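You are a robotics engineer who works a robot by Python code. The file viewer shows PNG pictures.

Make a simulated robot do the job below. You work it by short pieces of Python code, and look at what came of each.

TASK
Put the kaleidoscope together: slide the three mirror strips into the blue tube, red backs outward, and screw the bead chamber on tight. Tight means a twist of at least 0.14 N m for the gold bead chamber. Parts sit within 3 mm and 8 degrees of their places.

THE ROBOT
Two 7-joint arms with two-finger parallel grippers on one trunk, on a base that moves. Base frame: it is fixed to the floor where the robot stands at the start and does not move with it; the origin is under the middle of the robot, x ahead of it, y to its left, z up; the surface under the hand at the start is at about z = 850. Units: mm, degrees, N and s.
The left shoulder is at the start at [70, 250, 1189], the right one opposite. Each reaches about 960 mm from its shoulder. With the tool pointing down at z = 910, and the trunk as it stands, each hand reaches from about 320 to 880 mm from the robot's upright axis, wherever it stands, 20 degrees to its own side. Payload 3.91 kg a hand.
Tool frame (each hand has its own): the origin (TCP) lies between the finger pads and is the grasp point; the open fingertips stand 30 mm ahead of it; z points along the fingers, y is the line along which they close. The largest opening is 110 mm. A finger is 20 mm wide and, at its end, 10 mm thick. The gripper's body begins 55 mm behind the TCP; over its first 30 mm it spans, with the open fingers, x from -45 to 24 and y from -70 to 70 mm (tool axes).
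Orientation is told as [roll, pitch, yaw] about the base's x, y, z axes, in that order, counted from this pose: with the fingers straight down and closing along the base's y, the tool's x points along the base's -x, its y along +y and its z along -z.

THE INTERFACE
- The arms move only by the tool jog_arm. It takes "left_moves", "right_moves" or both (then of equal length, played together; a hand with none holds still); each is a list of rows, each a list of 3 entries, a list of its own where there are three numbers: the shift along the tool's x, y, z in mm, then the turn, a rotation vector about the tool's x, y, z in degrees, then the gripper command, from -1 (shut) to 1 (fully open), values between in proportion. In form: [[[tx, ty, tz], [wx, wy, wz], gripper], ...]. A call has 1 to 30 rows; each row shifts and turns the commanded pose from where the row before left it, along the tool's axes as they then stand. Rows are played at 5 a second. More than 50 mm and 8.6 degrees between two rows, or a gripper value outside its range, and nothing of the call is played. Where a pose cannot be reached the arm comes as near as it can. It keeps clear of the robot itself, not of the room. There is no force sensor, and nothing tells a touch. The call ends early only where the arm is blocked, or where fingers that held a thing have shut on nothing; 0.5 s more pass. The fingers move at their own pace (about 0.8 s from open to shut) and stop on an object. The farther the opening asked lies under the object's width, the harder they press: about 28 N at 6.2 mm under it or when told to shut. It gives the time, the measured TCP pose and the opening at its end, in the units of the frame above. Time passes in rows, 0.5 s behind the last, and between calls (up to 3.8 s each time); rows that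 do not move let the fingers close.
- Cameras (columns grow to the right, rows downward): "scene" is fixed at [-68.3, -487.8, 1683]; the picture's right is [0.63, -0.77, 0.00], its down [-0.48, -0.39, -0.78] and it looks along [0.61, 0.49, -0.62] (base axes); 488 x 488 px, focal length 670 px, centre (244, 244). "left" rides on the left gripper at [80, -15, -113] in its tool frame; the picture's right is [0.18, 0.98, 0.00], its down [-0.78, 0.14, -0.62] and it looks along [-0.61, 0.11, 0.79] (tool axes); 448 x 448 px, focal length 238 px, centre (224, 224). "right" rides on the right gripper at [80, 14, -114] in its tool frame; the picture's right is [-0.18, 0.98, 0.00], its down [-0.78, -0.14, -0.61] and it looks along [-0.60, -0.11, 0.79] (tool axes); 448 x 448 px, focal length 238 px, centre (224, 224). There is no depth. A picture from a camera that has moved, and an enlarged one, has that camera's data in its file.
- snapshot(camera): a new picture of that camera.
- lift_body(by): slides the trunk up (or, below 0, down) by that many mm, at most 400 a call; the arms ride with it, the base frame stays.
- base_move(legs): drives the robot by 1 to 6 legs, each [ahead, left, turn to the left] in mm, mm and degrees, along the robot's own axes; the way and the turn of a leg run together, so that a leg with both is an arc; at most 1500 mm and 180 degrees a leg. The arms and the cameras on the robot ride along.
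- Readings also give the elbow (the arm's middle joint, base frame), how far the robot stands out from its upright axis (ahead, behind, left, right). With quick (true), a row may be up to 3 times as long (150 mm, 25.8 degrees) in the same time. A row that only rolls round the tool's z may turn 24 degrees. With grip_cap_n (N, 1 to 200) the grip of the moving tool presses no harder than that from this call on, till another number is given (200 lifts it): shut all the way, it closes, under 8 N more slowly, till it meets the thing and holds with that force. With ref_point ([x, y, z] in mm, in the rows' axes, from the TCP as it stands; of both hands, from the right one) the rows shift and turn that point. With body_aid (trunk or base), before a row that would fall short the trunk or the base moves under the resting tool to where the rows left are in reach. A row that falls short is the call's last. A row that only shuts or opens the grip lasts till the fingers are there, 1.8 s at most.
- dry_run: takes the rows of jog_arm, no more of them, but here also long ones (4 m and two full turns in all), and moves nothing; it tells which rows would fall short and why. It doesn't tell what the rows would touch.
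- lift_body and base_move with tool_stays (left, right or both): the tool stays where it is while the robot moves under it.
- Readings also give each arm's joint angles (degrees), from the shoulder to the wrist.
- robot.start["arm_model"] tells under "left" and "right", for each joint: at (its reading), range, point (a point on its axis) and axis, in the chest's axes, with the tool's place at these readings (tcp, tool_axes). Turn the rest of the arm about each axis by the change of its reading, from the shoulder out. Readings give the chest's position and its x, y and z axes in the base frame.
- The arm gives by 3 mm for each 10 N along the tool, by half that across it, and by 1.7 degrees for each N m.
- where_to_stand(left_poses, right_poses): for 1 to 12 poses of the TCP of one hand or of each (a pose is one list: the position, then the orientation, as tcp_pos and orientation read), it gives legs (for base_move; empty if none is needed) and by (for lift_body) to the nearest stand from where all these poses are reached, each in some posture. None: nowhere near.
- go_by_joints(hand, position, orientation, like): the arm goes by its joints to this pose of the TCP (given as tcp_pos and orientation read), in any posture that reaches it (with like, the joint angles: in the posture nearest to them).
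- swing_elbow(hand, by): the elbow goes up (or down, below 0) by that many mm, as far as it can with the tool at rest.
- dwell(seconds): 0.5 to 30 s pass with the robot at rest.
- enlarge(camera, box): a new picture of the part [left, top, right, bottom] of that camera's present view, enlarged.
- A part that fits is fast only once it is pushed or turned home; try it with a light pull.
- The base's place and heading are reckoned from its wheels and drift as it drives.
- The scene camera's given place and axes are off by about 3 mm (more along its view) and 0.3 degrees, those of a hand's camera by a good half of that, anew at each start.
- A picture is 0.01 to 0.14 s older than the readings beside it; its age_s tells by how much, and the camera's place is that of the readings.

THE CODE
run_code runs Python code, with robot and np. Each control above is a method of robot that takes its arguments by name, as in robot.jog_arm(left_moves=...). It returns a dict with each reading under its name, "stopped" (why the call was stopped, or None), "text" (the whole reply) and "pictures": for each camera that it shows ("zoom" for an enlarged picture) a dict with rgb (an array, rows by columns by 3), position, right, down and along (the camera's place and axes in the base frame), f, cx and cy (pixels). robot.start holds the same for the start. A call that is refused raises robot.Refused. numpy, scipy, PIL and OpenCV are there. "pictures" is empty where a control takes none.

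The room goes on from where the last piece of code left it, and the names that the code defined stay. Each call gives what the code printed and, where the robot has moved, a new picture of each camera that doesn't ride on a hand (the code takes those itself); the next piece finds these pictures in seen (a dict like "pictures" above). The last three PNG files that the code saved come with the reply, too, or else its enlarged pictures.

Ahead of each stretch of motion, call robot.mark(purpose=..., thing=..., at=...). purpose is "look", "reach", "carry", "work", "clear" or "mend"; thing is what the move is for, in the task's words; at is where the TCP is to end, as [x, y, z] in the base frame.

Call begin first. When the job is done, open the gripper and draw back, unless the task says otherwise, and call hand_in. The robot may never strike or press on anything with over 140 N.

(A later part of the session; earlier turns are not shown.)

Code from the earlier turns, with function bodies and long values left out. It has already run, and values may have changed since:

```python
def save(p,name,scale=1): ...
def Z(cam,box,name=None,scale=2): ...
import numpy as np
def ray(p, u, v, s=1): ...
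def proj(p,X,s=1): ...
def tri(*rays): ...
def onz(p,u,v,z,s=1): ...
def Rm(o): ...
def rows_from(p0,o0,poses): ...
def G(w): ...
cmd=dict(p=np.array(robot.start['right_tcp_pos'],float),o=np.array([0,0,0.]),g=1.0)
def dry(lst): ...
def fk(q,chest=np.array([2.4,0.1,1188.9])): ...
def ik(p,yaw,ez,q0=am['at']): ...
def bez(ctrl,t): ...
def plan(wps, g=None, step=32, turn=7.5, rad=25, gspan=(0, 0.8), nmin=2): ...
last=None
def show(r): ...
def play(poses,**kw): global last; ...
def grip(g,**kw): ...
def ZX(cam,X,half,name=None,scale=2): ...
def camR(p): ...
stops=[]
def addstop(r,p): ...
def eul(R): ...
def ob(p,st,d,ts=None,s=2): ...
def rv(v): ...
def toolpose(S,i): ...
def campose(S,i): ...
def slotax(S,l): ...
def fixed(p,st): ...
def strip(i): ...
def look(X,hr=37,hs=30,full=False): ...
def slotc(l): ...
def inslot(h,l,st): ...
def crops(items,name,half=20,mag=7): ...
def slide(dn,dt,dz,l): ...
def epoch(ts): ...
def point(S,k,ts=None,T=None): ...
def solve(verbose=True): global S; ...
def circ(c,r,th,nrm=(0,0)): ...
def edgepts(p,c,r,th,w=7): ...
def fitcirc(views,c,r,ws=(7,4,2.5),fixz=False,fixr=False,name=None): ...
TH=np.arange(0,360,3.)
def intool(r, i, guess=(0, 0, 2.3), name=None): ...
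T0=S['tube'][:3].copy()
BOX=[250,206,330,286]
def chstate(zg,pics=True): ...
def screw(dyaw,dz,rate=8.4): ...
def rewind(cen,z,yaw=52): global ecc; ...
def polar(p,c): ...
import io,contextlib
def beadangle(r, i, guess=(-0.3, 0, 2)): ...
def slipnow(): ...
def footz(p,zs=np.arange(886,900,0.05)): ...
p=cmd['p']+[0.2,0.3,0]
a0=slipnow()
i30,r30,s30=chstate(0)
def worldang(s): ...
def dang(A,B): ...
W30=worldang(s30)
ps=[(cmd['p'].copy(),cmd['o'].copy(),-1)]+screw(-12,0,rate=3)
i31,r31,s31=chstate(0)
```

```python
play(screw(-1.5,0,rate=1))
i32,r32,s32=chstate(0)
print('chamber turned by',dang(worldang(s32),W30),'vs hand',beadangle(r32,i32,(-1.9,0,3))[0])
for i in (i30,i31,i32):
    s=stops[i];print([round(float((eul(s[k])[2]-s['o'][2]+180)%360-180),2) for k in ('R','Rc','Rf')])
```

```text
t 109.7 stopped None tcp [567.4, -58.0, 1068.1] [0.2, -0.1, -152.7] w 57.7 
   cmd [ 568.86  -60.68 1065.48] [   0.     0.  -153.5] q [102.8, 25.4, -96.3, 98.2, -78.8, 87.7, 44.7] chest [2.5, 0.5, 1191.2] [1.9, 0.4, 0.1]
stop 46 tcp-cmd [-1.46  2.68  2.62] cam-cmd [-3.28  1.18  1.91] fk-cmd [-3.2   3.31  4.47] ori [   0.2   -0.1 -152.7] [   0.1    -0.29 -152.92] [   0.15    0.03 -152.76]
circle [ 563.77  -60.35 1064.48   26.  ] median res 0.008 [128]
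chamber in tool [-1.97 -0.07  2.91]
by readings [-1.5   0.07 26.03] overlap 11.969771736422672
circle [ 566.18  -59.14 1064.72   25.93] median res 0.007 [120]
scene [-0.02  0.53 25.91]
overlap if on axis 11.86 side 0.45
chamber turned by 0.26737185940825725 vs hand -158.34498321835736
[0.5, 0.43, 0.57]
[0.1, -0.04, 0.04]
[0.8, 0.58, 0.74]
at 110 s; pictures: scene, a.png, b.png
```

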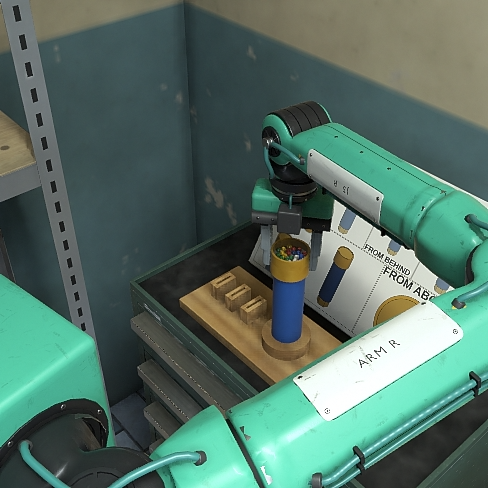

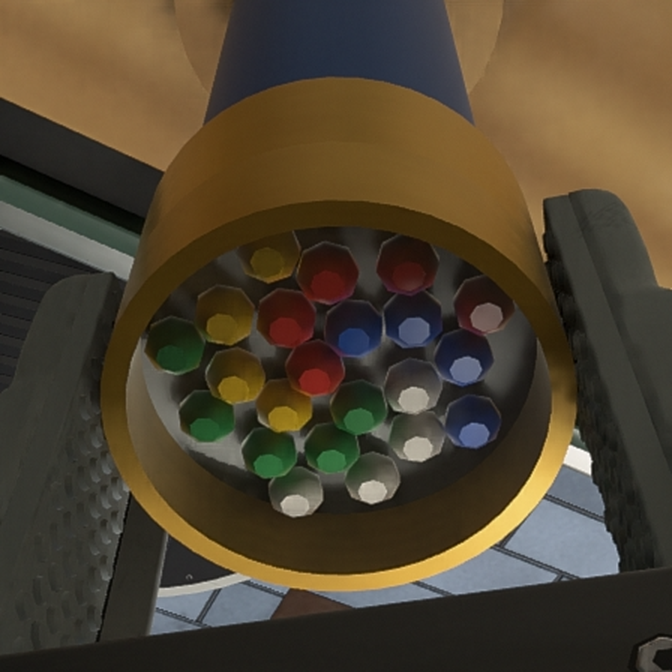

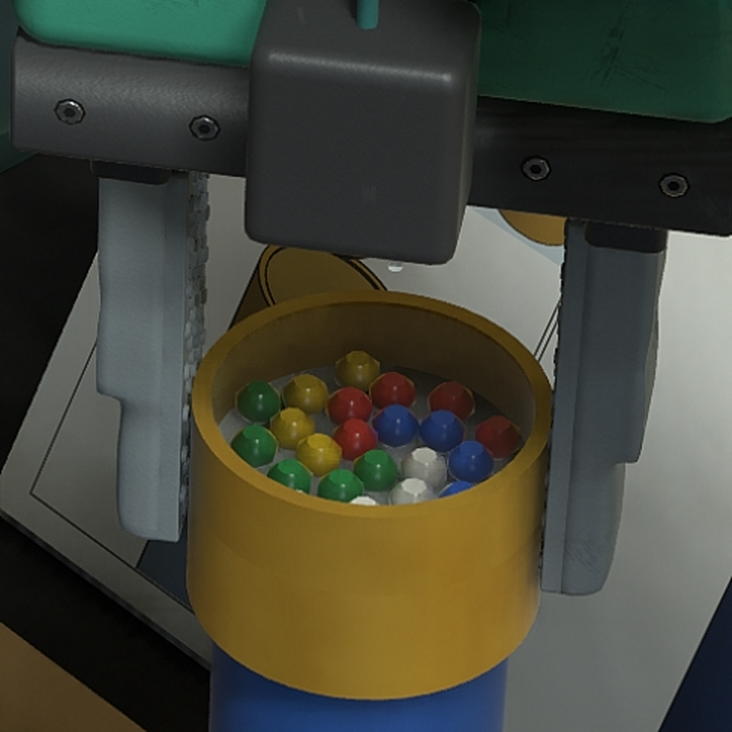

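```python
robot.mark(purpose='clear',thing='gold bead chamber',at=[550,-120,1170])
p=cmd['p'].copy();o_=cmd['o'].copy()
grip(G(76))
assert last['right_grip_width']>72
play(plan([[p[0]-1,p[1],p[2]+65,o_[2]],[550,-120,1170,o_[2]]],g=1.0,rad=22,step=26))
sf=Z('scene',BOX,'a.png',1.5)
print('turned since',dang(worldang(sf),W30))
x=fitcirc([(fixed(sf,None),TH)],T0+[0,0,26.5],25.93,fixr=True,ws=(7,4,2));print(x[:3]-T0)
x2=fitcirc([(fixed(sf,None),np.arange(135,295,2.))],x[:3]-[0,0,38],29,fixr=True,fixz=True,ws=(5,3,2));print(x2[:3]-T0)
s_end=Z('scene',[160,200,420,460],'b.png');print(footz(s_end))
save(robot.snapshot(camera='right')['pictures']['right'],'c.png',1.5)
```

```text
t 110.3 stopped None tcp [566.5, -58.1, 1067.2] [0.1, -0.1, -153.2] w 75.6 
   cmd [ 568.86  -60.68 1065.48] [   0.     0.  -153.5] q [102.8, 25.4, -96.4, 98.2, -78.8, 87.7, 45.3] chest [2.5, 0.7, 1191.1] [1.9, 0.4, 0.1]
t 112.3 stopped None tcp [547.5, -117.6, 1172.8] [0.0, -0.3, -153.5] w 110.0 
   cmd [ 550. -120. 1170.] [   0.     0.  -153.5] q [111.5, 33.1, -91.7, 100.6, -70.4, 96.6, 41.7] chest [2.1, -0.5, 1188.1] [1.9, 0.4, 0.1]
turned since 0.613483905728657
circle [ 566.82  -59.11 1064.36   25.93] median res 0.01 [120]
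[ 0.63  0.57 25.56]
circle [ 566.75  -59.15 1026.36   29.  ] median res 0.006 [79]
[  0.55   0.53 -12.44]
(np.float64(892.7499999999939), np.float64(-52.0), np.float64(62.0))
at 112 s; pictures: scene, a.png, b.png, c.png
```

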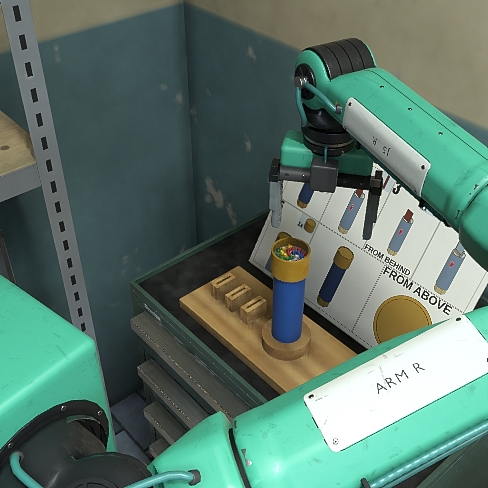

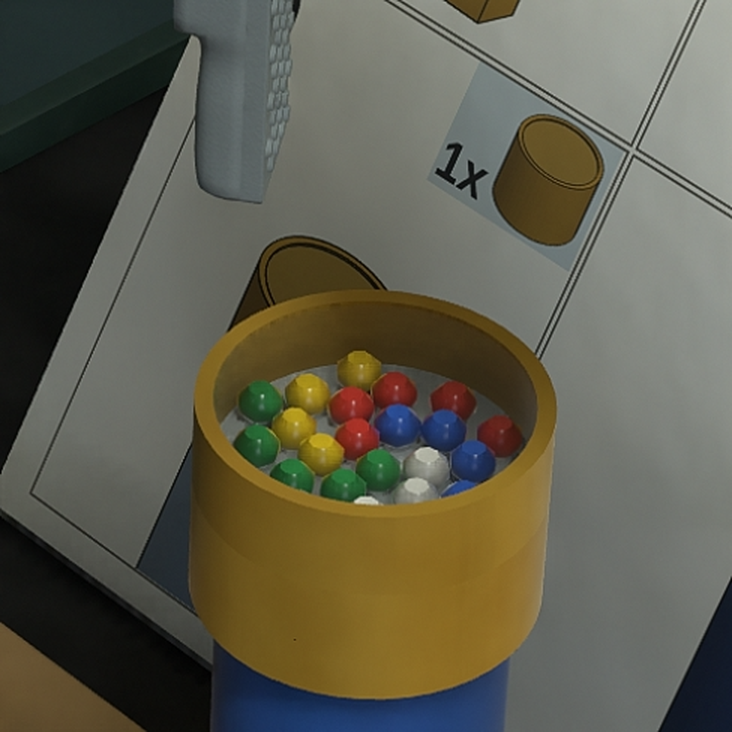

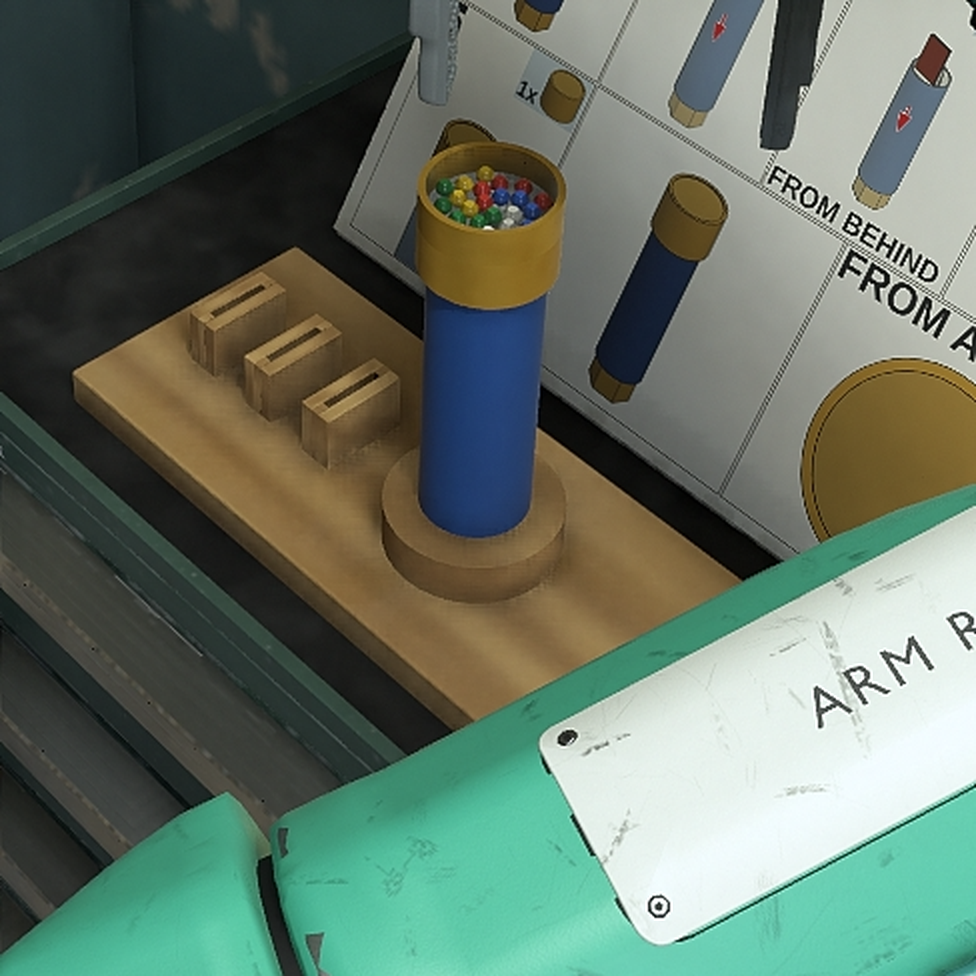

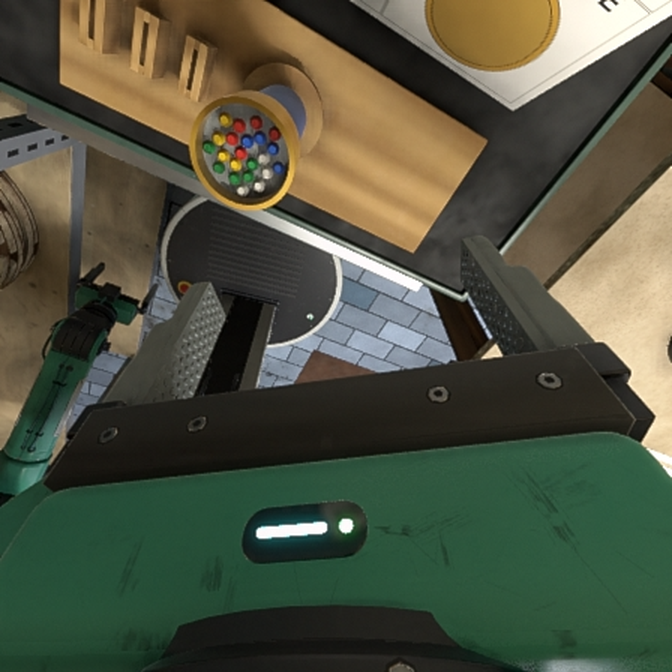

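Request:
hand_in()

```text
Handed in.
```

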